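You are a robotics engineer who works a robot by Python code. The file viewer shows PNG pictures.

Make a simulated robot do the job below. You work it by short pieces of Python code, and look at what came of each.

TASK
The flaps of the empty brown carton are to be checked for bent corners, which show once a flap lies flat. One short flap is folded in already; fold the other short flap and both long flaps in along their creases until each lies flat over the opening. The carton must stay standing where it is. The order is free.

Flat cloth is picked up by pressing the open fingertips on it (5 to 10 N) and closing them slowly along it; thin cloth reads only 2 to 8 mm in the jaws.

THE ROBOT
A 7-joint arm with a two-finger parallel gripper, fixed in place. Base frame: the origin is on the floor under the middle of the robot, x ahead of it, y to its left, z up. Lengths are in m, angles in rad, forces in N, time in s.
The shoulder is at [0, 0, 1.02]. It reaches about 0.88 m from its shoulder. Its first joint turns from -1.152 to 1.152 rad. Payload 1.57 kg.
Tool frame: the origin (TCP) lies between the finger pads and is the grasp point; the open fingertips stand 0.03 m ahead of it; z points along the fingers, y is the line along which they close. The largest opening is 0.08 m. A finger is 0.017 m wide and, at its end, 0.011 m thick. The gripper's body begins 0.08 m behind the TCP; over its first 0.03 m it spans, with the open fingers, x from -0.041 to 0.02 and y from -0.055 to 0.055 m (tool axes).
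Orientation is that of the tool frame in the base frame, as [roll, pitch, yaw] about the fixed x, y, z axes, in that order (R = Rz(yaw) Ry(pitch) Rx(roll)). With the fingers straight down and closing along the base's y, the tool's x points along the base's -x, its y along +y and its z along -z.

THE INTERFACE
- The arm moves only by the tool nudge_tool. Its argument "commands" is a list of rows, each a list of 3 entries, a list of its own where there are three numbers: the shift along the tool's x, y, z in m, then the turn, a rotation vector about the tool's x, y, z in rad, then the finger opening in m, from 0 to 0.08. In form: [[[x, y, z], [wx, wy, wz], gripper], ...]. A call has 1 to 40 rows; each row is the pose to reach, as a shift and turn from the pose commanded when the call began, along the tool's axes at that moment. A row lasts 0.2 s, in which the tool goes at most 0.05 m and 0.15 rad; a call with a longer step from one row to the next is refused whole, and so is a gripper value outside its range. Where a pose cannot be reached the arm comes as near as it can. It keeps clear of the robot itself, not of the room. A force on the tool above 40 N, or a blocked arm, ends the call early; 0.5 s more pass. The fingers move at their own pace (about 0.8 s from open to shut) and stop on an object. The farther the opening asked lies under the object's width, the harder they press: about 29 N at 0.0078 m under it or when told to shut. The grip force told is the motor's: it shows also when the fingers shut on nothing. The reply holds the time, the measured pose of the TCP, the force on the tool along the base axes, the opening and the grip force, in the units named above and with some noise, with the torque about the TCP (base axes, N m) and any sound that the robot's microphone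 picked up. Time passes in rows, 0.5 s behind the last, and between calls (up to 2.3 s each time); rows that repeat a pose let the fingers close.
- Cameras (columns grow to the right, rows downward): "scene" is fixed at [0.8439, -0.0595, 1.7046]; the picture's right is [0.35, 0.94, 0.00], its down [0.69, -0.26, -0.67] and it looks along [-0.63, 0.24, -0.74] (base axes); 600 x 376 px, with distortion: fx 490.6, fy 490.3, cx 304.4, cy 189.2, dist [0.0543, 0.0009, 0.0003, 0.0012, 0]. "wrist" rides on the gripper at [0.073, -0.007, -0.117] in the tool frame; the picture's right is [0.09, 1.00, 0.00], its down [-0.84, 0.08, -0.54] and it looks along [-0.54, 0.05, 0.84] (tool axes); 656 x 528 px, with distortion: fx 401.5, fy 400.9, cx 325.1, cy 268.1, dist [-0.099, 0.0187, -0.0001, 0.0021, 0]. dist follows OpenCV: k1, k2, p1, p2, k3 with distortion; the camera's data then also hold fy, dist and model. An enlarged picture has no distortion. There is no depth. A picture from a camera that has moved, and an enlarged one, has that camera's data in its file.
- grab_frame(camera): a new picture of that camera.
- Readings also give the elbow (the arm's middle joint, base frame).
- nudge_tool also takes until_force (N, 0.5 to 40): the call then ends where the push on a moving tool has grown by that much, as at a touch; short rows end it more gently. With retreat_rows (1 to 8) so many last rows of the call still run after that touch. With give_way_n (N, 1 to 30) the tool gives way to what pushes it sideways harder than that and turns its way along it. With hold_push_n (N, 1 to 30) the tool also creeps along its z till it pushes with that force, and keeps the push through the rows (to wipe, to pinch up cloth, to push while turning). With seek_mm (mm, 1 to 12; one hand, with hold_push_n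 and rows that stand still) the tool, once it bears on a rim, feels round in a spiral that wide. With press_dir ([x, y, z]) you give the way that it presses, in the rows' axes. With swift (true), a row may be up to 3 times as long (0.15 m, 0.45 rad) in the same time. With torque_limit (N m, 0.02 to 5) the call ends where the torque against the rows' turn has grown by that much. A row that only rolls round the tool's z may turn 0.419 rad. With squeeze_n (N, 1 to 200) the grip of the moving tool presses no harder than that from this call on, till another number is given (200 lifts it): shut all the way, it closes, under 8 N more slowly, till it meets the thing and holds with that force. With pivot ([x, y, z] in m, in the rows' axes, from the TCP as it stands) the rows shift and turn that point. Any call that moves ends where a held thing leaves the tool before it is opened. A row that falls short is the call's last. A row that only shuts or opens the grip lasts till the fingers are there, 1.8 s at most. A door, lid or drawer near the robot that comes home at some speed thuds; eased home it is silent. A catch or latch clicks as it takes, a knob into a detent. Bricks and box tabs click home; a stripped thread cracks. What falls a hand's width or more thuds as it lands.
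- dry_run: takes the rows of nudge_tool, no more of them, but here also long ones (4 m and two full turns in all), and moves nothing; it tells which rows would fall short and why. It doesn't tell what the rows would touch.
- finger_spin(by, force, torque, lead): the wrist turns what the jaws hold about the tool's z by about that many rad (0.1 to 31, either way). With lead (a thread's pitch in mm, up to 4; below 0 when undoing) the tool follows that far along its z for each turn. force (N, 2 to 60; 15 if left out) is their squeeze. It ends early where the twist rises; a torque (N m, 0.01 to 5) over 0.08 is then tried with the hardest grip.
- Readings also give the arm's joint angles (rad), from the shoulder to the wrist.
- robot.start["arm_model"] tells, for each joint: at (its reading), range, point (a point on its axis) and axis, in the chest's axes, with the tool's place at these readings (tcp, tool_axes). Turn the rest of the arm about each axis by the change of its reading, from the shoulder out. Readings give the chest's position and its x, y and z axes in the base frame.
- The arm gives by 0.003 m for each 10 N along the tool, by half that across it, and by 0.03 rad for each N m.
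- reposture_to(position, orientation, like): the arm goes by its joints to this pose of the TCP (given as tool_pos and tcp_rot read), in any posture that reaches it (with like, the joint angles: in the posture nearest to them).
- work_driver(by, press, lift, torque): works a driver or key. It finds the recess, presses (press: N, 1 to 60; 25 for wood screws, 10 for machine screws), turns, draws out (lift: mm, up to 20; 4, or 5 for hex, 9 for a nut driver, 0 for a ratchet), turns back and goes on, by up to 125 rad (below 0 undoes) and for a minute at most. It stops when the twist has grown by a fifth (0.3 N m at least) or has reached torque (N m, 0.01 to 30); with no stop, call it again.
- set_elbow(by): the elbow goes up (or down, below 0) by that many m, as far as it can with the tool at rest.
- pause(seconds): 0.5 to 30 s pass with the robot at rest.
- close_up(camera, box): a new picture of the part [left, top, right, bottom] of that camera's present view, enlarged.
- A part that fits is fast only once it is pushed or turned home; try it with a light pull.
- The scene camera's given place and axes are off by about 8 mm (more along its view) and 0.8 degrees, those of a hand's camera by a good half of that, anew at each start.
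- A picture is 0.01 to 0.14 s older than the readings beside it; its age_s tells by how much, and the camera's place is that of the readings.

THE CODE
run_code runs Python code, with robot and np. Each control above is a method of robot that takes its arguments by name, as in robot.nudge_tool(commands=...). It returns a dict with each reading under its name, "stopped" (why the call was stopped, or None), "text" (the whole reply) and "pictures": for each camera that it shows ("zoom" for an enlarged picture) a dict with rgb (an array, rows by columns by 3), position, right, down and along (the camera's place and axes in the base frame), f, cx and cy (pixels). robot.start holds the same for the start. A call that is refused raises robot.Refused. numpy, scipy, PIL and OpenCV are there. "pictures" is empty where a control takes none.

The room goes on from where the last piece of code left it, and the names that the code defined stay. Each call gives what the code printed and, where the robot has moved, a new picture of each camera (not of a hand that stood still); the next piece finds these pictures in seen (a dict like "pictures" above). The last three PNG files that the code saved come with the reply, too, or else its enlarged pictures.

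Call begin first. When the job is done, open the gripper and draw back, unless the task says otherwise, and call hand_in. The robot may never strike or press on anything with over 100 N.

Request:
begin()

```text
The code runs in /workdir/runs/start0.
time_s: 0.0
tool_pos: [0.31, -0.0699, 1.2481]
tcp_rot: [3.141, -0.001, -3.141]
force: [1.0, 0.7, -0.2]
moment: [0.01, -0.02, 0.0]
finger_gap: 0.0801
grip_force: 0.1
joint angles: [0.223, 0.035, -0.024, 1.381, 0.0, 1.751, -0.223]
elbow: [0.0362, -0.0078, 1.3879]
chest position: [0.0014, -0.0006, 1.0196]
chest axes: [[1.0, 0.0, 0.0], [0.0, 1.0, 0.0], [0.0, 0.0, 1.0]]
at 0 s; pictures: scene, wrist
```

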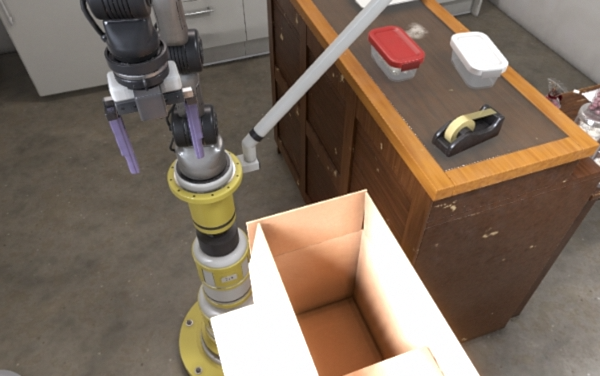

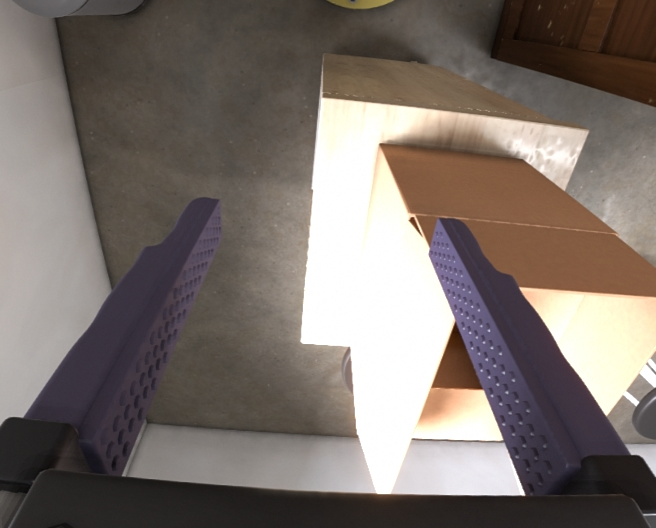

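```python
import json
s=robot.start
for k,v in s.items():
    if k!='pictures': print(k, v)
for c,p in s['pictures'].items():
    print(c,{k:(v if k!='rgb' else v.shape) for k,v in p.items()})
from PIL import Image
for c,p in s['pictures'].items():
    im=Image.fromarray(p['rgb']); im.resize((im.width*2,im.height*2),Image.LANCZOS).save(f'{c}0.png')
```

```text
stopped None
text time_s: 0.0
tool_pos: [0.31, -0.0699, 1.2481]
tcp_rot: [3.141, -0.001, -3.141]
force: [1.0, 0.7, -0.2]
moment: [0.01, -0.02, 0.0]
finger_gap: 0.0801
grip_force: 0.1
joint angles: [0.223, 0.035, -0.024, 1.381, 0.0, 1.751, -0.223]
elbow: [0.0362, -0.0078, 1.3879]
chest position: [0.0014, -0.0006, 1.0196]
chest axes: [[1.0, 0.0, 0.0], [0.0, 1.0, 0.0], [0.0, 0.0, 1.0]]
time_s 0.0
tool_pos [0.31, -0.0699, 1.2481]
tcp_rot [3.141, -0.001, -3.141]
force [1.0, 0.7, -0.2]
moment [0.01, -0.02, 0.0]
finger_gap 0.0801
grip_force 0.1
joint angles [0.223, 0.035, -0.024, 1.381, 0.0, 1.751, -0.223]
elbow [0.0362, -0.0078, 1.3879]
chest position [0.0014, -0.0006, 1.0196]
chest axes [[1.0, 0.0, 0.0], [0.0, 1.0, 0.0], [0.0, 0.0, 1.0]]
arm_model {'at': [0.22393, 0.03438, -0.02409, 1.38021, -0.00017, 1.75074, -0.22393], 'range': [[-1.11701, 1.11701], [-1.46608, 2.05949], [-0.45379, 1.65806], [0.03491, 2.56563], [-2.86234, 2.86234], [-2.00713, 2.00713], [-3.00197, 3.00197]], 'point': [[0.0, 0.0, -0.118], [0.0, 0.0, 0.0], [0.0062, -0.0014, 0.1847], [0.036, -0.0082, 0.3692], [0.1201, -0.0274, 0.4141], [0.3095, -0.0705, 0.4495], [0.3095, -0.0705, 0.3835]], 'axis': [[0.0, 0.0, -1.0], [0.2221, 0.975, 0.0], [0.2221, 0.975, 0.0], [0.2221, 0.975, 0.0], [0.9592, -0.2185, 0.1795], [0.2222, 0.975, -0.0002], [0.0004, -0.0003, -1.0]], 'slides': [False, False, False, False, False, False, False], 'tcp': [0.3096, -0.0706, 0.2285], 'tool_axes':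 [[-1.0, 0.0002, -0.0004], [0.0002, 1.0, -0.0003], [0.0004, -0.0003, -1.0]]}
scene {'position': array([ 0.8439, -0.0595,  1.7046]), 'right': array([0.3534, 0.9355, 0.    ]), 'down': array([ 0.6942, -0.2622, -0.6703]), 'along': array([-0.627 ,  0.2369, -0.7421]), 'f': 490.6, 'cx': 304.4, 'cy': 189.2, 'fy': 490.3, 'dist': array([0.0543, 0.0009, 0.0003, 0.0012, 0.    ]), 'model': 'radial', 'age_s': 0.1, 'rgb': (376, 600, 3)}
wrist {'position': array([ 0.2365, -0.0776,  1.3663]), 'right': array([-9.130e-02,  9.959e-01, -3.000e-04]), 'down': array([0.8369, 0.0769, 0.5419]), 'along': array([ 0.5397,  0.0492, -0.8405]), 'f': 401.5, 'cx': 325.1, 'cy': 268.1, 'fy': 400.9, 'dist': array([-0.099 ,  0.0187, -0.0001,  0.0021,  0.    ]), 'model': 'radial', 'age_s': 0.054, 'rgb': (528, 656, 3)}
at 0 s; pictures: scene0.png, wrist0.png
```

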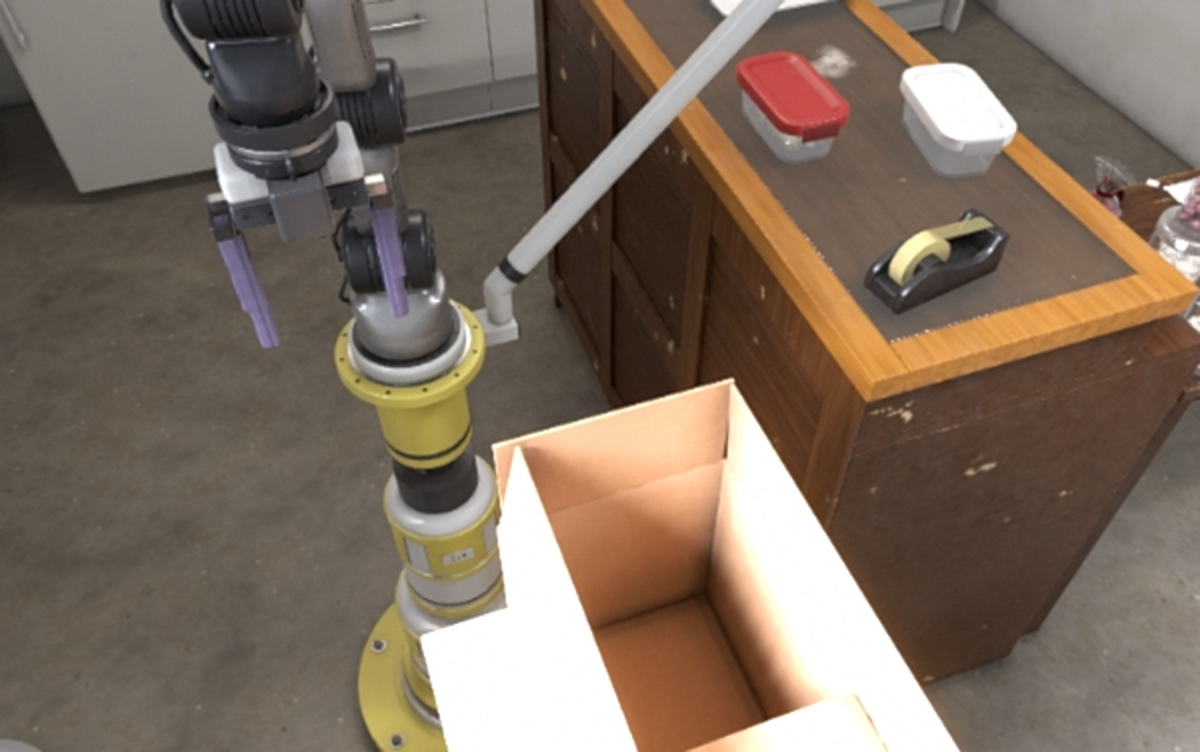

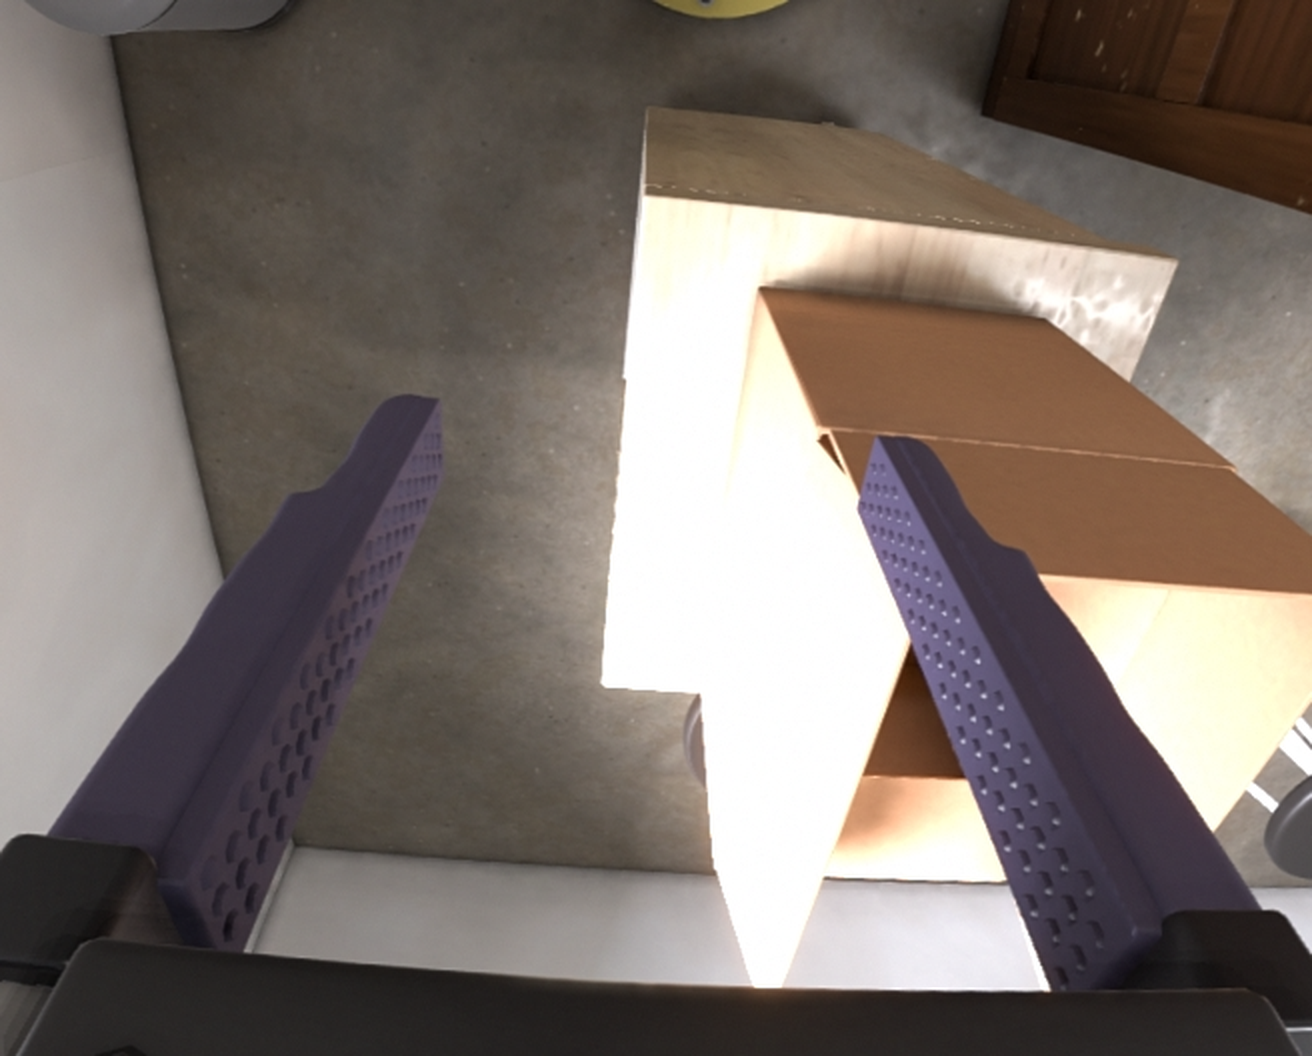

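```python
import cv2
from scipy.spatial.transform import Rotation as Rot
np.set_printoptions(precision=4,suppress=True)
def KD(p):
    K=np.array([[p['f'],0,p['cx']],[0,p.get('fy',p['f']),p['cy']],[0,0,1.]])
    return K,np.array(p.get('dist',np.zeros(5)),float)
def ray(p,uv):
    K,D=KD(p)
    n=cv2.undistortPointsIter(np.array([[uv]],float),K,D,None,None,(3,50,1e-9))[0,0] if hasattr(cv2,'undistortPointsIter') else cv2.undistortPoints(np.array([[uv]],float),K,D)[0,0]
    d=np.array(p['right'])*n[0]+np.array(p['down'])*n[1]+np.array(p['along'])
    return np.array(p['position']),d/np.linalg.norm(d)
def proj(p,X):
    K,D=KD(p)
    X=np.atleast_2d(X)-np.array(p['position'])
    c=np.stack([X@p['right'],X@p['down'],X@p['along']],1)
    return cv2.projectPoints(c,np.zeros(3),np.zeros(3),K,D)[0][:,0]
def tri(obs):
    A=np.zeros((3,3));b=np.zeros(3);rs=[ray(p,uv) for p,uv in obs]
    for o,d in rs:
        M=np.eye(3)-np.outer(d,d);A+=M;b+=M@o
    X=np.linalg.solve(A,b)
    return X,[round(float(np.linalg.norm(np.cross(X-o,d))),4) for o,d in rs]
def onz(p,uv,z):
    o,d=ray(p,uv);return o+d*(z-o[2])/d[2]
S0=s['pictures']['scene'];W0=s['pictures']['wrist']
print('crease near left',tri([(S0,(725/2,459/2)),(W0,(1237/2,468/2))]))
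print('bottom near left',tri([(S0,(708/2,592/2)),(W0,(1047/2,319/2))]))
print('pedestal near right',tri([(S0,(421/2,637/2)),(W0,(645/2,195/2))]))
print('far short flap edge', ray(S0,(855/2,694/2)))
```

```text
crease near left (array([0.3889, 0.2247, 1.0245]), [0.0061, 0.0061])
bottom near left (array([0.388 , 0.2273, 0.7907]), [0.0045, 0.0045])
pedestal near right (array([ 0.3321, -0.0712,  0.7875]), [0.0016, 0.0016])
far short flap edge (array([ 0.8439, -0.0595,  1.7046]), array([-0.2948,  0.3576, -0.8861]))
at 0 s; pictures: none, as the robot has not moved
```

```python
state={'r':s}
def pose(r=None):
    r=r or state['r']
    return np.array(r['tool_pos']),Rot.from_euler('xyz',r['tcp_rot']).as_matrix()
cmd={'p':pose()[0],'R':pose()[1],'g':0.08}
def rows_for(wps,g=None,step=0.03,astep=0.1):
    p0,R0=cmd['p'],cmd['R'];rows=[];pa,Ra=p0,R0
    for w in wps:
        pb,Rb=np.array(w[0],float),w[1]
        gg=w[2] if len(w)>2 else (cmd['g'] if g is None else g)
        rv=Rot.from_matrix(Ra.T@Rb).as_rotvec()
        n=max(1,int(np.ceil(np.linalg.norm(pb-pa)/step-1e-9)),int(np.ceil(np.linalg.norm(rv)/astep-1e-9)))
        for i in range(1,n+1):
            p=pa+(pb-pa)*i/n;R=Ra@Rot.from_rotvec(rv*i/n).as_matrix()
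            rows.append([(R0.T@(p-p0)).tolist(),Rot.from_matrix(R0.T@R).as_rotvec().tolist(),float(gg)])
        pa,Ra=pb,Rb
    return rows,pa,Ra,gg
def brief(r):
    print('t',r['time_s'],'pos',r['tool_pos'],'rot',r['tcp_rot'],'F',r['force'],'M',r['moment'],'gap',r['finger_gap'],'stop',r['stopped'])
    extra=[l for l in r['text'].split('\n') if not any(l.startswith(k) for k in ['time_s','tool_pos','tcp_rot','force:','moment','finger_gap','grip_force','joint angles','elbow','chest'])]
    if extra: print('   ',extra)
def go(wps,g=None,step=0.03,astep=0.1,hold=0,**kw):
    rows,pa,Ra,gg=rows_for(wps,g,step,astep)
    rows+= [rows[-1]]*hold
    assert len(rows)<=40,len(rows)
    r=robot.nudge_tool(commands=rows,**kw)
    state['r']=r
    p,R=pose(r)
    if r['stopped'] or np.linalg.norm(p-pa)>0.006:
        cmd.update(p=p,R=R,g=gg); print('  (resync)')
    else: cmd.update(p=pa,R=Ra,g=gg)
    brief(r)
    return r
def dry(wps,g=None,step=0.03,astep=0.1):
    rows,pa,Ra,gg=rows_for(wps,g,step,astep)
    r=robot.dry_run(commands=rows); print(r['text']); return r
Rdown=np.diag([-1.,1,-1])
def Rw(axis,deg): return Rot.from_rotvec(np.radians(deg)*np.array({'x':[1,0,0],'y':[0,1,0],'z':[0,0,1]}[axis])).as_matrix()
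def save(p,name,k=2):
    im=Image.fromarray(p['rgb']); im.resize((int(im.width*k),int(im.height*k)),Image.LANCZOS).save(name)
wp=[([0.33,-0.05,1.36],Rdown),([0.40,0.11,1.40],Rw('y',10)@Rdown)]
dry(wp)
```

```text
would fall short: row 3, 4, 5, 6, 7, 8, 9, 10 (row 3: joint 6 at its end (1 is at the shoulder); short by 0.02 m and 0.0 rad; no clear posture reaches the last pose from here)
at 0 s; pictures: scene, wrist
```

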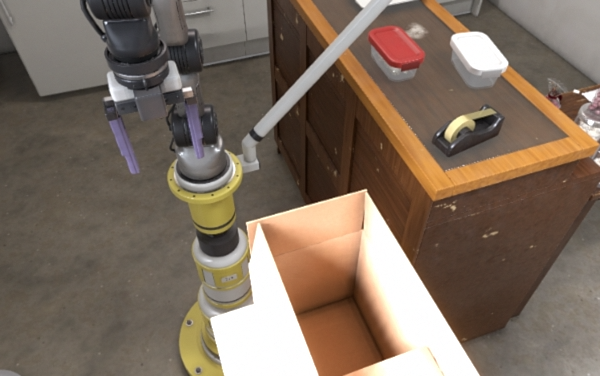

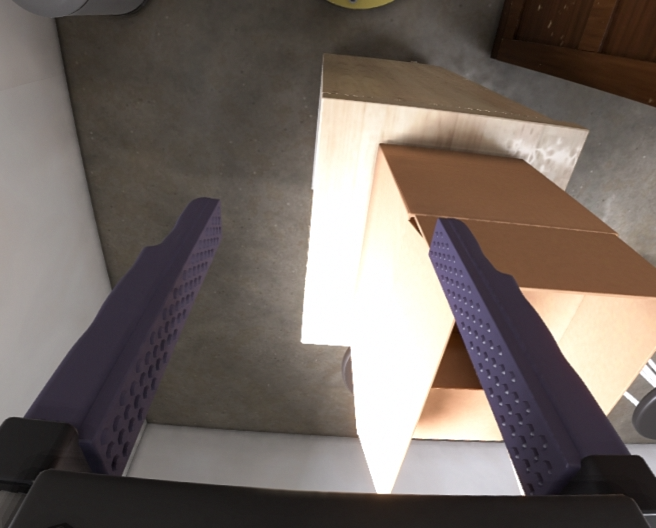

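```python
am=s['arm_model'];CH=np.array(s['chest position'])
AT=np.array(am['at']);RNG=np.array(am['range']);PT=np.array(am['point']);AX=np.array(am['axis']);AX/=np.linalg.norm(AX,axis=1)[:,None]
T0=np.array(am['tcp']);RT0=np.array(am['tool_axes']).T
def fk(q,pts=False):
    R=np.eye(3);t=np.zeros(3);P=[]
    for i in range(7):
        P.append(R@PT[i]+t+CH)
        Ri=Rot.from_rotvec(AX[i]*(q[i]-AT[i])).as_matrix()
        t=R@(PT[i]-Ri@PT[i])+t;R=R@Ri
    if pts: return R@T0+t+CH,R@RT0,np.array(P)
    return R@T0+t+CH,R@RT0
from scipy.optimize import least_squares
def ik(p,R,q0=None):
    q0=np.clip(np.array(state['r']['joint angles'] if q0 is None else q0),RNG[:,0]+1e-3,RNG[:,1]-1e-3)
    def f(q):
        a,B=fk(q);return np.r_[a-p,0.3*Rot.from_matrix(B@R.T).as_rotvec(),0.001*(q-q0)]
    o=least_squares(f,q0,bounds=(RNG[:,0],RNG[:,1]));return o.x,np.linalg.norm(o.fun[:6])
for p,R in [([0.38,0.11,1.28],Rdown),([0.45,0.11,1.30],Rdown),([0.45,0.11,1.36],Rw('y',-15)@Rdown),([0.5,0.11,1.28],Rw('y',10)@Rdown)]:
    print(p,ik(np.array(p),R))
wp=[([0.33,-0.05,1.28],Rdown),([0.42,0.11,1.29],Rdown)]
dry(wp)
```

```text
[0.38, 0.11, 1.28] (array([-0.2844,  0.3511, -0.1073,  0.9428,  0.    ,  1.9551,  0.2842]), np.float64(7.801578620504893e-06))
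[0.45, 0.11, 1.3] (array([-0.2419,  0.5511, -0.1538,  0.6735,  0.    ,  2.0071,  0.2417]), np.float64(0.030106747542765565))
[0.45, 0.11, 1.36] (array([-0.2764,  0.5406, -0.1539,  0.4482, -0.0805,  2.0071,  0.2298]), np.float64(0.02330185117001263))
[0.5, 0.11, 1.28] (array([-0.2023,  0.6584, -0.1538,  0.6507,  0.0437,  2.0071,  0.2232]), np.float64(0.07116376925033015))
would fall short: row 8, 9 (row 8: joint 6 at its end (1 is at the shoulder); short by 0.01 m and 0.0 rad; no clear posture reaches the last pose from here; it does with the tool turned by [0.0, -0.262, 0.0] rad about the base axes)
at 0 s; pictures: scene, wrist
```

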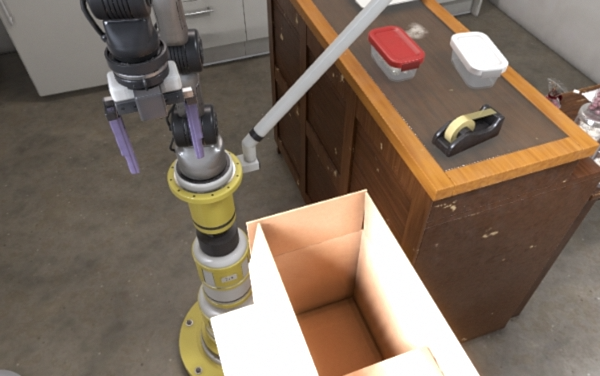

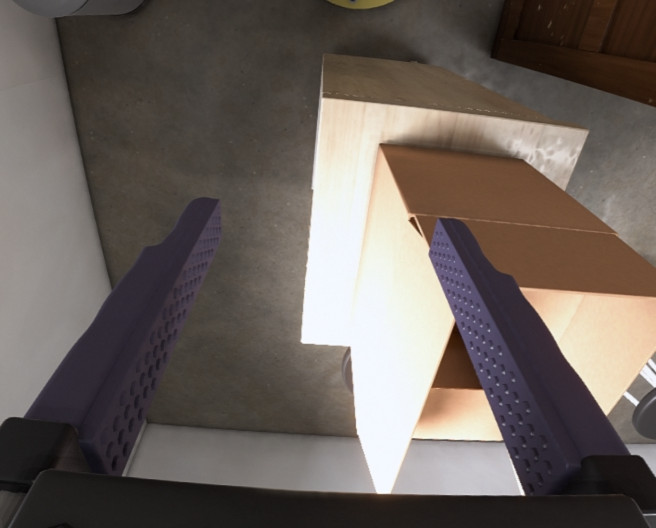

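```python
r=go([([0.33,-0.05,1.28],Rdown),([0.38,0.11,1.28],Rdown)],hold=2)
W1=r['pictures']['wrist'];S1=r['pictures']['scene']
save(W1,'w1.png')
```

```text
t 2.2 pos [0.3791, 0.1085, 1.2788] rot [-3.141, -0.001, -3.141] F [0.1, -0.5, 0.3] M [-0.03, -0.01, -0.03] gap 0.0801 stop None
    ['mean force: [0.23, -0.02, 0.36]', "joints allow a turn about the tool's z of: [2.618, -3.142]"]
Traceback (most recent call last):
  File "code5", line 3, in <module>
    W1=r['pictures']['wrist'];S1=r['pictures']['scene']
       ~~~~~~~~~~~~~^^^^^^^^^
KeyError: 'wrist'
at 2 s; pictures: scene, wrist
```

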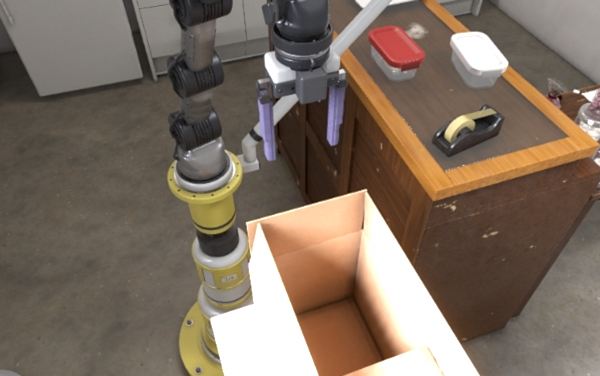

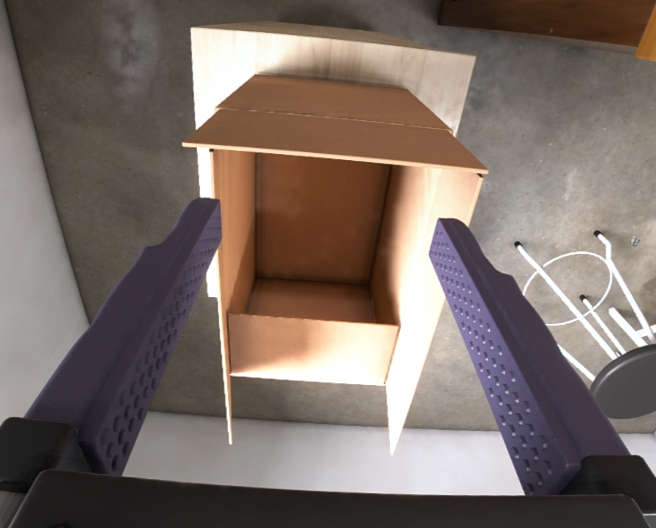

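```python
W1=seen['wrist'];S1=seen['scene']
print({k:v for k,v in W1.items() if k!='rgb'})
def crop(p,box,name,k=4):
    im=Image.fromarray(p['rgb']).crop(box); im.resize((im.width*k,im.height*k),Image.BICUBIC).save(name)
crop(W1,(170,10,510,260),'a.png',4)
crop(W1,(170,240,510,480),'b.png',4)
crop(S1,(200,176,500,376),'c.png',4)
```

```text
{'position': array([0.3065, 0.1013, 1.3969]), 'right': array([-0.0912,  0.9958, -0.002 ]), 'down': array([0.8372, 0.0778, 0.5414]), 'along': array([ 0.5392,  0.0476, -0.8408]), 'f': 401.5, 'cx': 325.1, 'cy': 268.1, 'fy': 400.9, 'dist': array([-0.099 ,  0.0187, -0.0001,  0.0021,  0.    ]), 'model': 'radial', 'age_s': 0.049}
at 2 s; pictures: a.png, b.png, c.png
```

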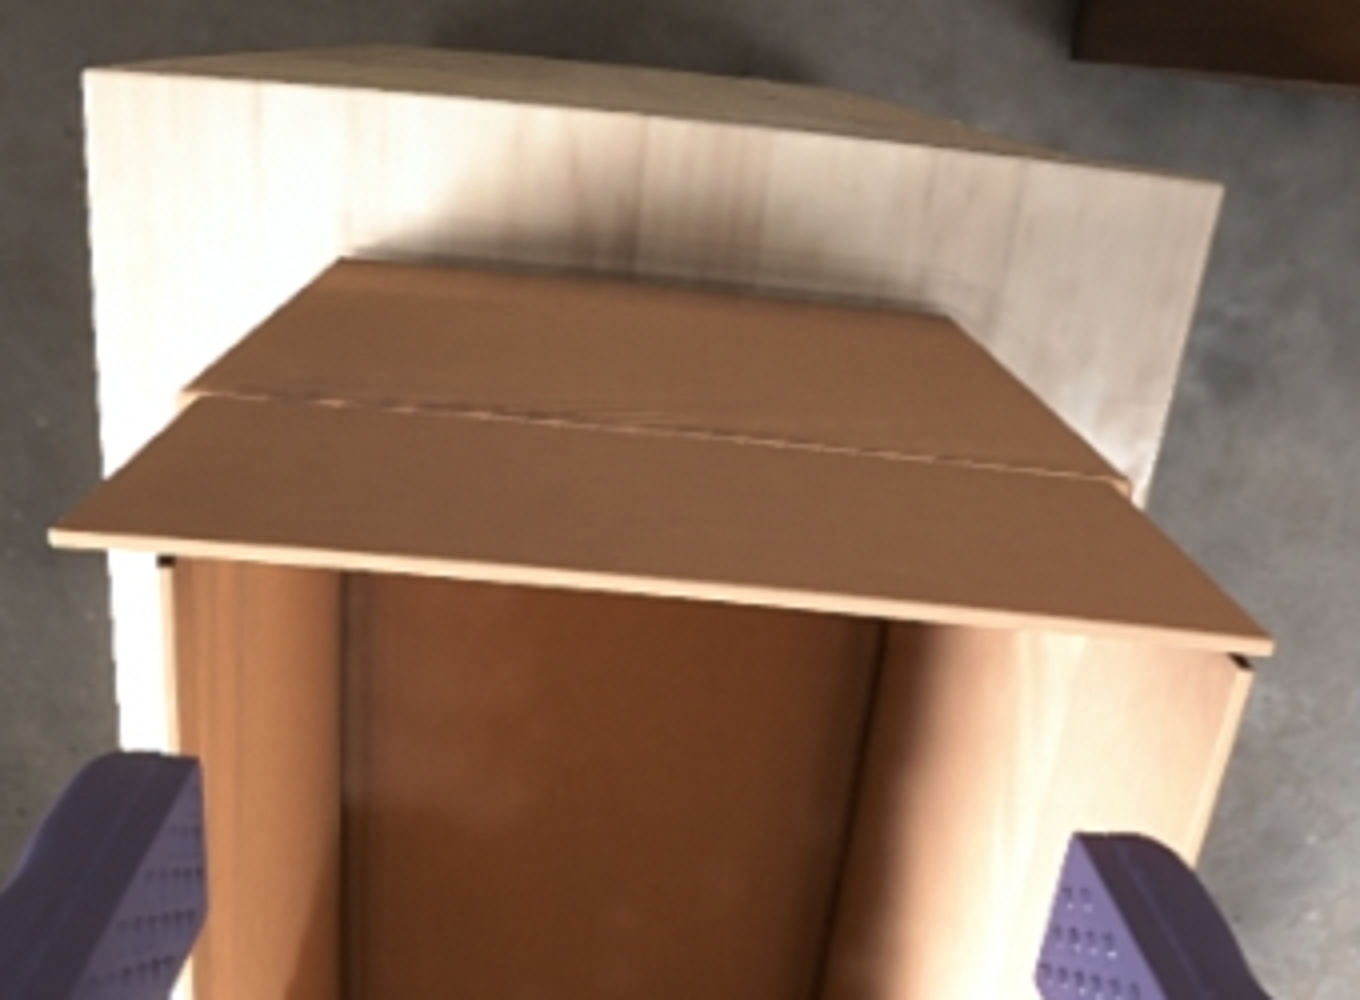

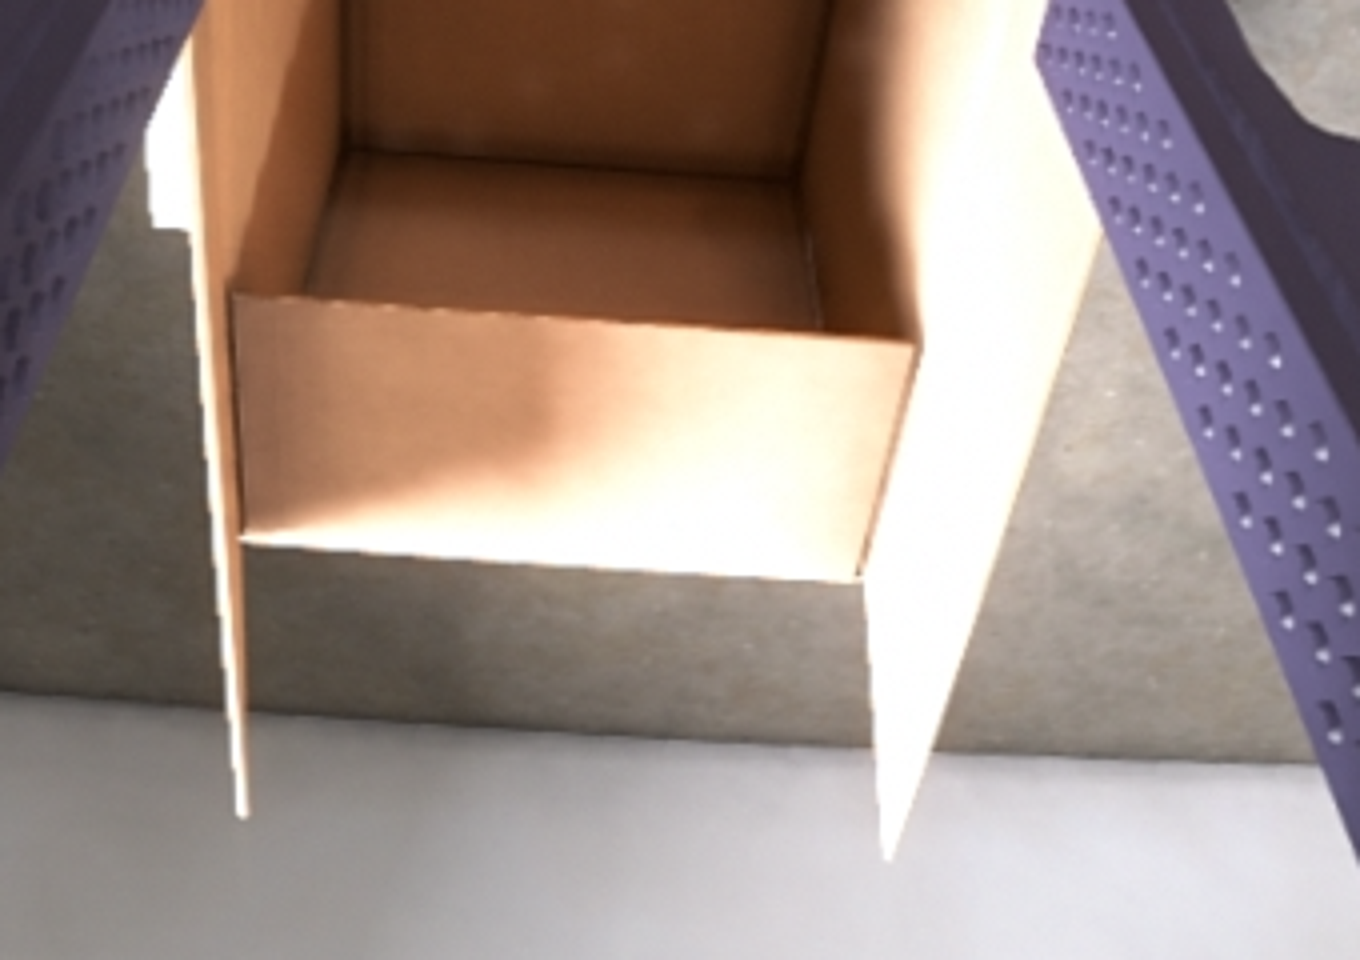

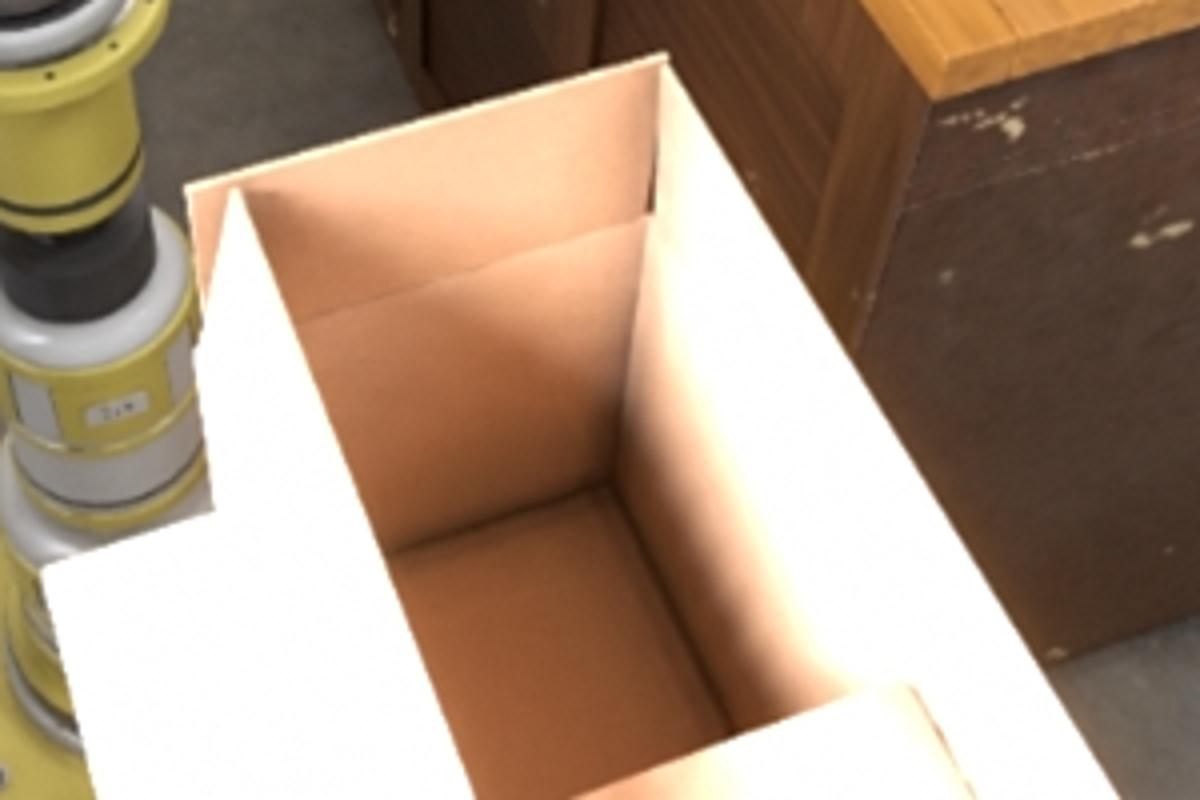

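```python
h=lambda x,y:((x+.5)/2-.5,(y+.5)/2-.5)
P={}
P['botR']=tri([(W1,(254.6,73.9)),(W0,h(760,288))])
P['botL']=tri([(W1,(406.4,88.6)),(W0,h(1047,319))])
P['crR']=tri([(W1,(214.9,107.1)),(W0,h(818,428))])
P['crL']=tri([(W1,(452.1,130.1)),(W0,h(1237,468))])
P['sTopR']=tri([(W1,(182.1,143.9)),(S1,(246.1,222.4))])
P['sTopL']=tri([(W1,(487.9,171.4)),(S1,(366.1,189.4))])
P['RtopNear']=tri([(W1,(211.4,151.6)),(S1,(258.6,222.4))])
P['farEdgeL']=tri([(W1,(397.6,325.4)),(S1,(427.1,346.6))])
P['farEdgeL2']=tri([(W1,(385.1,384.9)),(W0,h(1000,882))])
P['RtopFar']=tri([(W1,(230.1,444.1)),(W0,h(765,1010))])
P['pedR']=tri([(W1,(170+84/4,10+70/4)),(W0,h(645,195))])
P['pedL']=tri([(W1,(170+1222/4,10+186/4)),(W0,h(1176,262))])
for k,v in P.items():print(k,v)
for n,uv in dict(a=(228.1,312.9),b=(397.6,325.4),c=(229.6,374.6),d=(385.1,384.9)).items(): print(n,onz(W1,uv,1.025))
for n,uv in dict(Rn=(211.4,151.6),Ln=(480.9,177.1),Rf=(230.1,444.1),Lf=(391.6,454.6),sR=(182.1,143.9),sL=(487.9,171.4)).items(): print(n,onz(W1,uv,1.13))
```

```text
botR (array([0.3802, 0.011 , 0.8149]), [0.0009, 0.0009])
botL (array([0.3794, 0.2168, 0.8186]), [0.0003, 0.0003])
crR (array([0.3816, 0.0114, 1.038 ]), [0.0008, 0.0008])
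crL (array([0.3818, 0.22  , 1.0379]), [0.0003, 0.0003])
sTopR (array([0.3885, 0.0156, 1.1309]), [0.0041, 0.0041])
sTopL (array([0.3884, 0.2205, 1.1251]), [0.0031, 0.0031])
RtopNear (array([0.3932, 0.0339, 1.1277]), [0.0035, 0.0035])
farEdgeL (array([0.6176, 0.2156, 1.0268]), [0.0017, 0.0017])
farEdgeL2 (array([0.7218, 0.2192, 1.0316]), [0.0013, 0.0013])
RtopFar (array([0.7133, 0.0326, 1.1355]), [0.0026, 0.0026])
pedR (array([ 0.3281, -0.0734,  0.8105]), [0.0, 0.0])
pedL (array([0.3302, 0.3041, 0.8067]), [0.0011, 0.0011])
a [0.6194 0.0124 1.025 ]
b [0.6197 0.2179 1.025 ]
c [0.7278 0.0093 1.025 ]
d [0.7275 0.2216 1.025 ]
Rn [0.3913 0.0312 1.13  ]
Ln [0.392 0.218 1.13 ]
Rf [0.7266 0.0298 1.13  ]
Lf [0.7287 0.2171 1.13  ]
sR [0.3875 0.0114 1.13  ]
sL [0.3874 0.2218 1.13  ]
at 2 s; pictures: none, as the robot has not moved
```

```python
for p,R in [([0.55,0.11,1.145],Rdown),([0.55,0.11,1.2],Rdown),([0.52,0.11,1.21],Rdown),([0.55,0.26,1.2],Rdown),([0.55,-0.03,1.2],Rdown),([0.55,0.11,1.22],Rw('y',-10)@Rdown),([0.35,0.11,1.14],Rdown),([0.47,0.11,1.02],Rdown)]:
    print(p,ik(np.array(p),R))
```

```text
[0.55, 0.11, 1.145] (array([-0.1991,  0.883 , -0.1125,  0.4883,  0.    ,  1.8829,  0.1989]), np.float64(1.8494966899675593e-05))
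[0.55, 0.11, 1.2] (array([-0.1991,  0.901 , -0.1539,  0.3457,  0.    ,  2.0071,  0.1989]), np.float64(0.022134805637019125))
[0.52, 0.11, 1.21] (array([-0.2102,  0.8224, -0.1538,  0.4477,  0.    ,  2.0071,  0.2101]), np.float64(0.009275388682573223))
[0.55, 0.26, 1.2] (array([-0.4436,  0.9711, -0.1539,  0.2525,  0.    ,  1.9734,  0.4434]), np.float64(0.054498937372405735))
[0.55, -0.03, 1.2] (array([ 0.0534,  0.8795, -0.1538,  0.379 ,  0.    ,  2.0071, -0.0536]), np.float64(0.015584514735125517))
[0.55, 0.11, 1.22] (array([-0.2137,  0.8937, -0.1539,  0.254 , -0.0401,  1.9691,  0.1945]), np.float64(0.004389002170889578))
[0.35, 0.11, 1.14] (array([-0.3074,  0.0449,  0.1632,  1.5233,  0.0001,  1.4103,  0.3072]), np.float64(6.397964853798181e-06))
[0.47, 0.11, 1.02] (array([-0.2319,  0.3745,  0.2679,  1.3095,  0.0001,  1.1897,  0.2317]), np.float64(6.603273533561787e-06))
at 2 s; pictures: none, as the robot has not moved
```

```python
for t in (20,25,30):
  R=Rw('y',-t)@Rdown
  print(t,[(round(ik(np.array(p),R)[1],4)) for p in ([0.53,0.11,1.22],[0.535,0.11,1.145],[0.535,0.26,1.20],[0.535,-0.03,1.2],[0.535,0.27,1.14],[0.535,0.11,1.02])])
R20=Rw('y',-20)@Rdown
wp=[([0.42,0.115,1.27],R20),([0.52,0.115,1.215],R20)]
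dry(wp)
```

```text
20 [np.float64(0.0), np.float64(0.0), np.float64(0.0), np.float64(0.0), np.float64(0.0), np.float64(0.0)]
25 [np.float64(0.0), np.float64(0.0), np.float64(0.0), np.float64(0.0), np.float64(0.0), np.float64(0.0)]
30 [np.float64(0.0), np.float64(0.0), np.float64(0.0), np.float64(0.0), np.float64(0.0), np.float64(0.0)]
every row is in reach
at 2 s; pictures: scene, wrist
```

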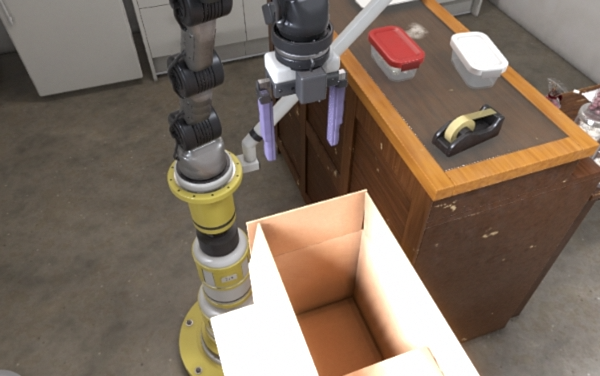

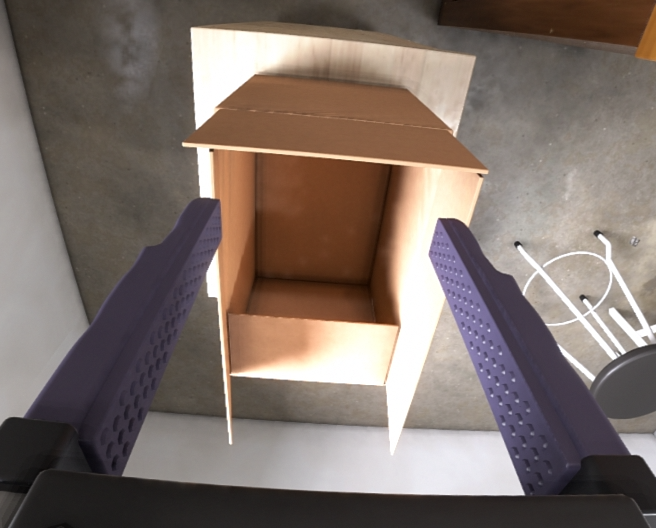

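```python
r=go(wp,hold=2)
```

```text
t 4.3 pos [0.5207, 0.1138, 1.2137] rot [-3.135, 0.351, -3.14] F [0.3, -0.1, 0.0] M [0.01, -0.01, 0.0] gap 0.0801 stop None
    ['mean force: [0.52, -0.13, -0.39]', "joints allow a turn about the tool's z of: [2.618, -3.142]"]
at 4 s; pictures: scene, wrist
```

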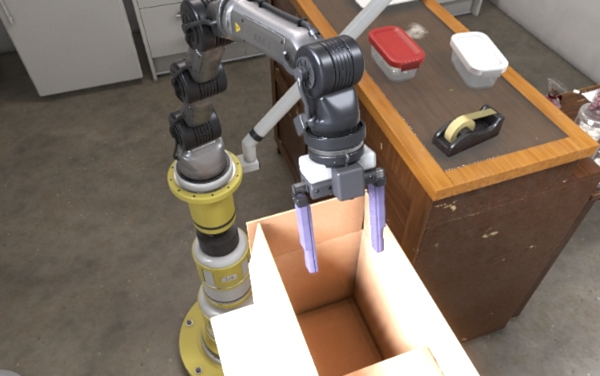

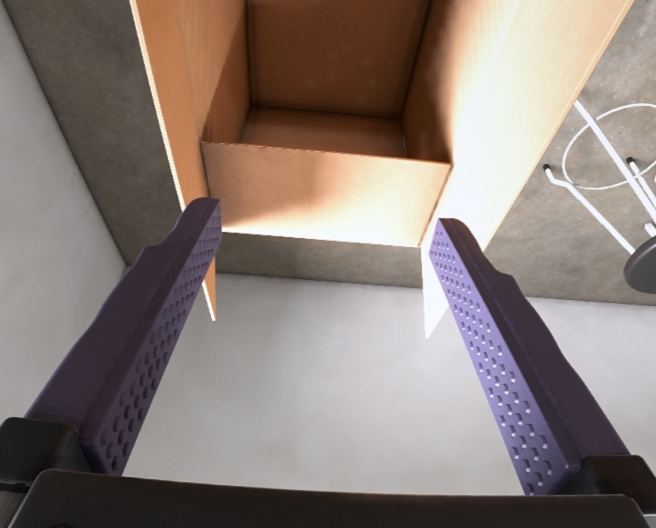

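```python
W2=seen['wrist'];S2=seen['scene']
crop(W2,(170,110,490,350),'a.png',4)
for n,a,b in [('farEdgeR',(228.1,312.9),(202,141.5)),('farEdgeL',(397.6,325.4),(450,163.5)),('farCrL',(385.1,384.9),(419,246.5)),('RtopFar',(230.1,444.1),(214,320)),('LtopFar',(391.6,454.6),(427,338))]:
    print(n,tri([(W1,a),(W2,b)]))
```

```text
farEdgeR (array([0.5993, 0.0187, 1.047 ]), [0.0015, 0.0015])
farEdgeL (array([0.5884, 0.2058, 1.0609]), [0.001, 0.001])
farCrL (array([0.7074, 0.2162, 1.0407]), [0.0016, 0.0016])
RtopFar (array([0.7302, 0.0283, 1.1267]), [0.0012, 0.0012])
LtopFar (array([0.7144, 0.2142, 1.1379]), [0.0013, 0.0013])
at 4 s; pictures: a.png
```

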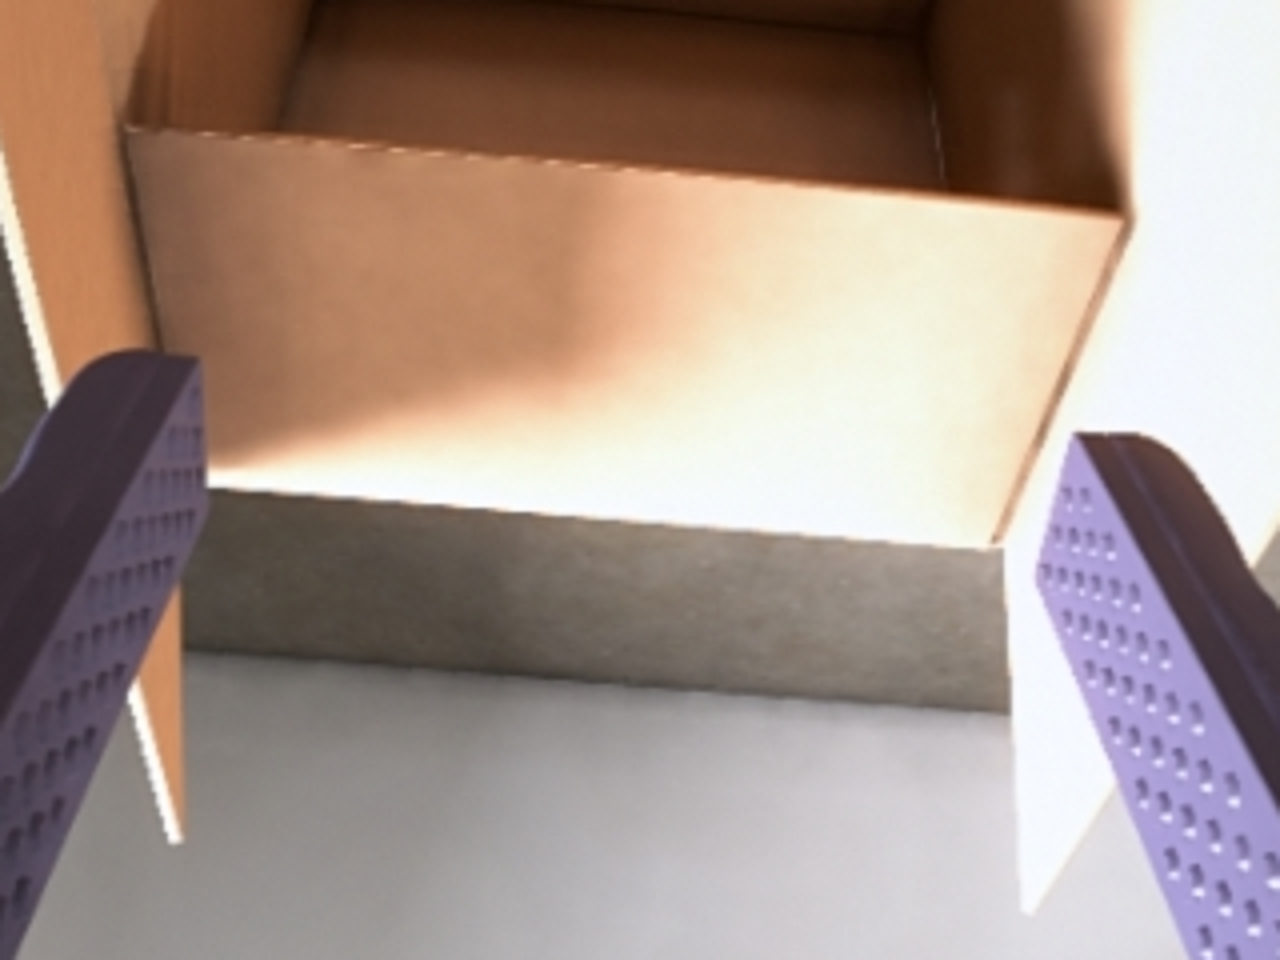

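```python
r=go([([0.54,0.115,1.14],R20),([0.54,0.095,1.14],R20)],step=0.015,hold=3)
r=go([([0.54,0.058,1.14],R20)],step=0.004,hold=4,until_force=4)
```

```text
t 6.6 pos [0.5407, 0.0942, 1.1396] rot [-3.135, 0.351, -3.14] F [-0.7, -0.6, -0.2] M [-0.02, 0.01, -0.01] gap 0.0801 stop None
    ['mean force: [-0.51, 0.19, -0.35]', "joints allow a turn about the tool's z of: [2.793, -3.142]"]
t 9.6 pos [0.5391, 0.0585, 1.1404] rot [-3.135, 0.351, -3.14] F [0.4, -0.2, -0.7] M [0.0, -0.05, 0.02] gap 0.0801 stop None
    ['mean force: [-0.17, 0.07, 0.36]', "joints allow a turn about the tool's z of: [2.793, -3.142]"]
at 10 s; pictures: scene, wrist
```

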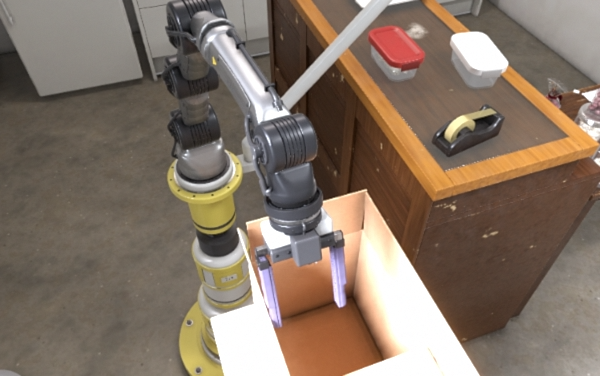

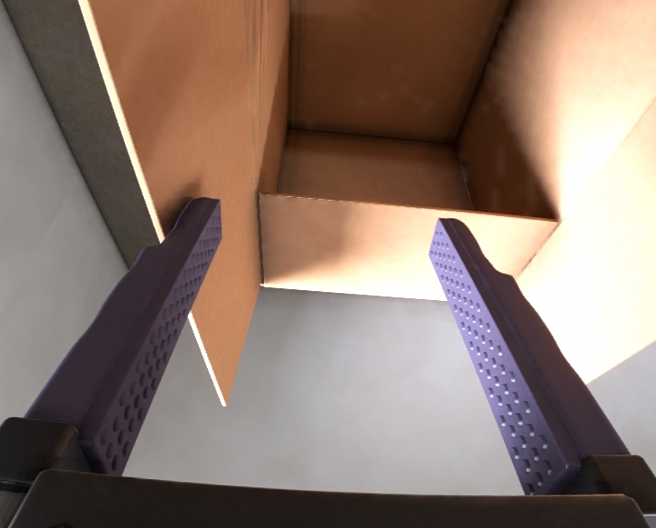

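```python
def onx(p,uv,x):
    o,d=ray(p,uv);return o+d*(x-o[0])/d[0]
W3=seen['wrist'];print('top far now',onx(W3,(224,405),0.724))
r=go([([0.54,0.036,1.14],R20)],step=0.004,hold=4,until_force=4)
W4=robot.grab_frame(camera='wrist')['pictures']['wrist'];save(W4,'a.png',1)
r=go([([0.54,0.115,1.14],R20)],step=0.01,hold=4)
```

```text
top far now [ 0.724  -0.0025  1.1364]
t 11.8 pos [0.5391, 0.0355, 1.1403] rot [-3.135, 0.351, -3.14] F [0.6, 0.9, 0.9] M [0.0, -0.01, -0.02] gap 0.0801 stop None
    ['mean force: [0.27, 0.3, -0.02]', "joints allow a turn about the tool's z of: [2.793, -2.967]"]
t 14.3 pos [0.541, 0.1139, 1.1409] rot [-3.135, 0.351, -3.14] F [-0.3, 0.0, -0.1] M [0.01, 0.02, 0.01] gap 0.0801 stop None
    ['mean force: [-0.22, -0.05, -0.09]', "joints allow a turn about the tool's z of: [2.618, -3.142]"]
at 14 s; pictures: scene, wrist, a.png
```

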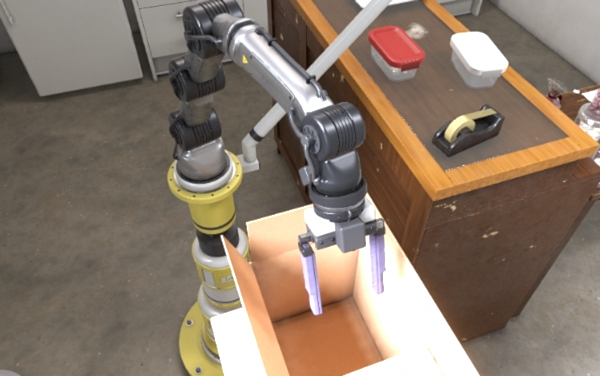

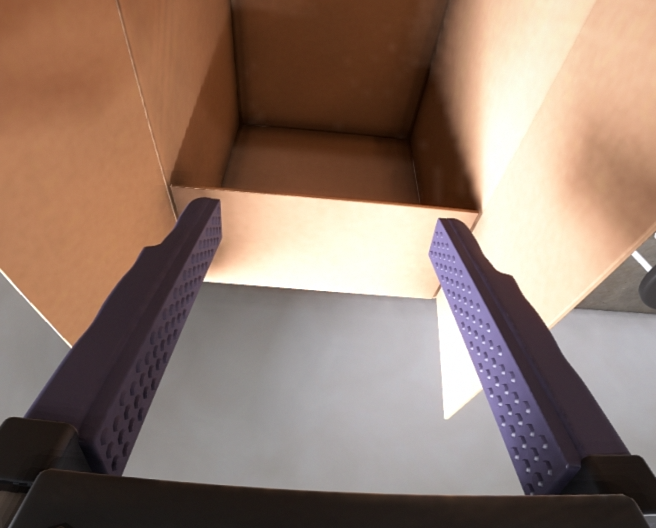

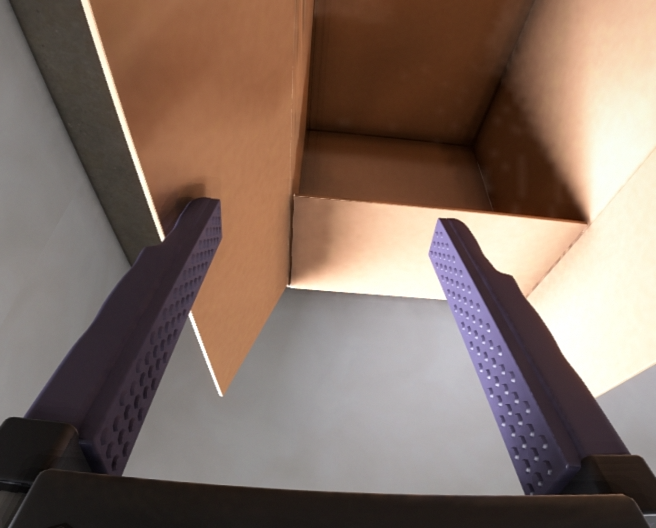

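```python
W5=seen['wrist'];S5=seen['scene']
print('R top far pushed',onx(W4,(220,395),0.724),'R top near rest',onx(S5,(222,235),0.39), 'orig',onx(S1,(258.6,222.4),0.39))
r=go([([0.54,0.145,1.14],R20)],step=0.01)
r=go([([0.54,0.188,1.14],R20)],step=0.004,hold=4,until_force=4)
W6=robot.grab_frame(camera='wrist')['pictures']['wrist'];save(W6,'a.png',1)
r=go([([0.54,0.115,1.14],R20),([0.52,0.115,1.215],R20),([0.42,0.115,1.27],R20),([0.38,0.11,1.28],Rdown)],step=0.02,hold=3)
```

```text
R top far pushed [ 0.724  -0.0288  1.1294] R top near rest [ 0.39   -0.0189  1.117 ] orig [0.39   0.0381 1.1215]
t 15.3 pos [0.5393, 0.1445, 1.1416] rot [-3.135, 0.351, -3.14] F [-0.6, 0.1, -0.1] M [-0.01, -0.01, -0.01] gap 0.0801 stop None
    ["joints allow a turn about the tool's z of: [2.618, -3.316]"]
t 18.5 pos [0.5405, 0.1859, 1.1397] rot [-3.135, 0.351, -3.14] F [0.2, -0.3, -0.2] M [-0.02, 0.01, 0.01] gap 0.0801 stop None
    ['mean force: [0.01, 0.17, 0.13]', "joints allow a turn about the tool's z of: [2.443, -3.316]"]
t 22.8 pos [0.3796, 0.1092, 1.2817] rot [3.14, -0.001, 3.14] F [-0.7, 0.4, 0.1] M [-0.01, 0.0, -0.01] gap 0.0801 stop None
    ['mean force: [-0.53, 0.33, 0.16]', "joints allow a turn about the tool's z of: [2.618, -3.142]"]
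at 23 s; pictures: scene, wrist, a.png
```

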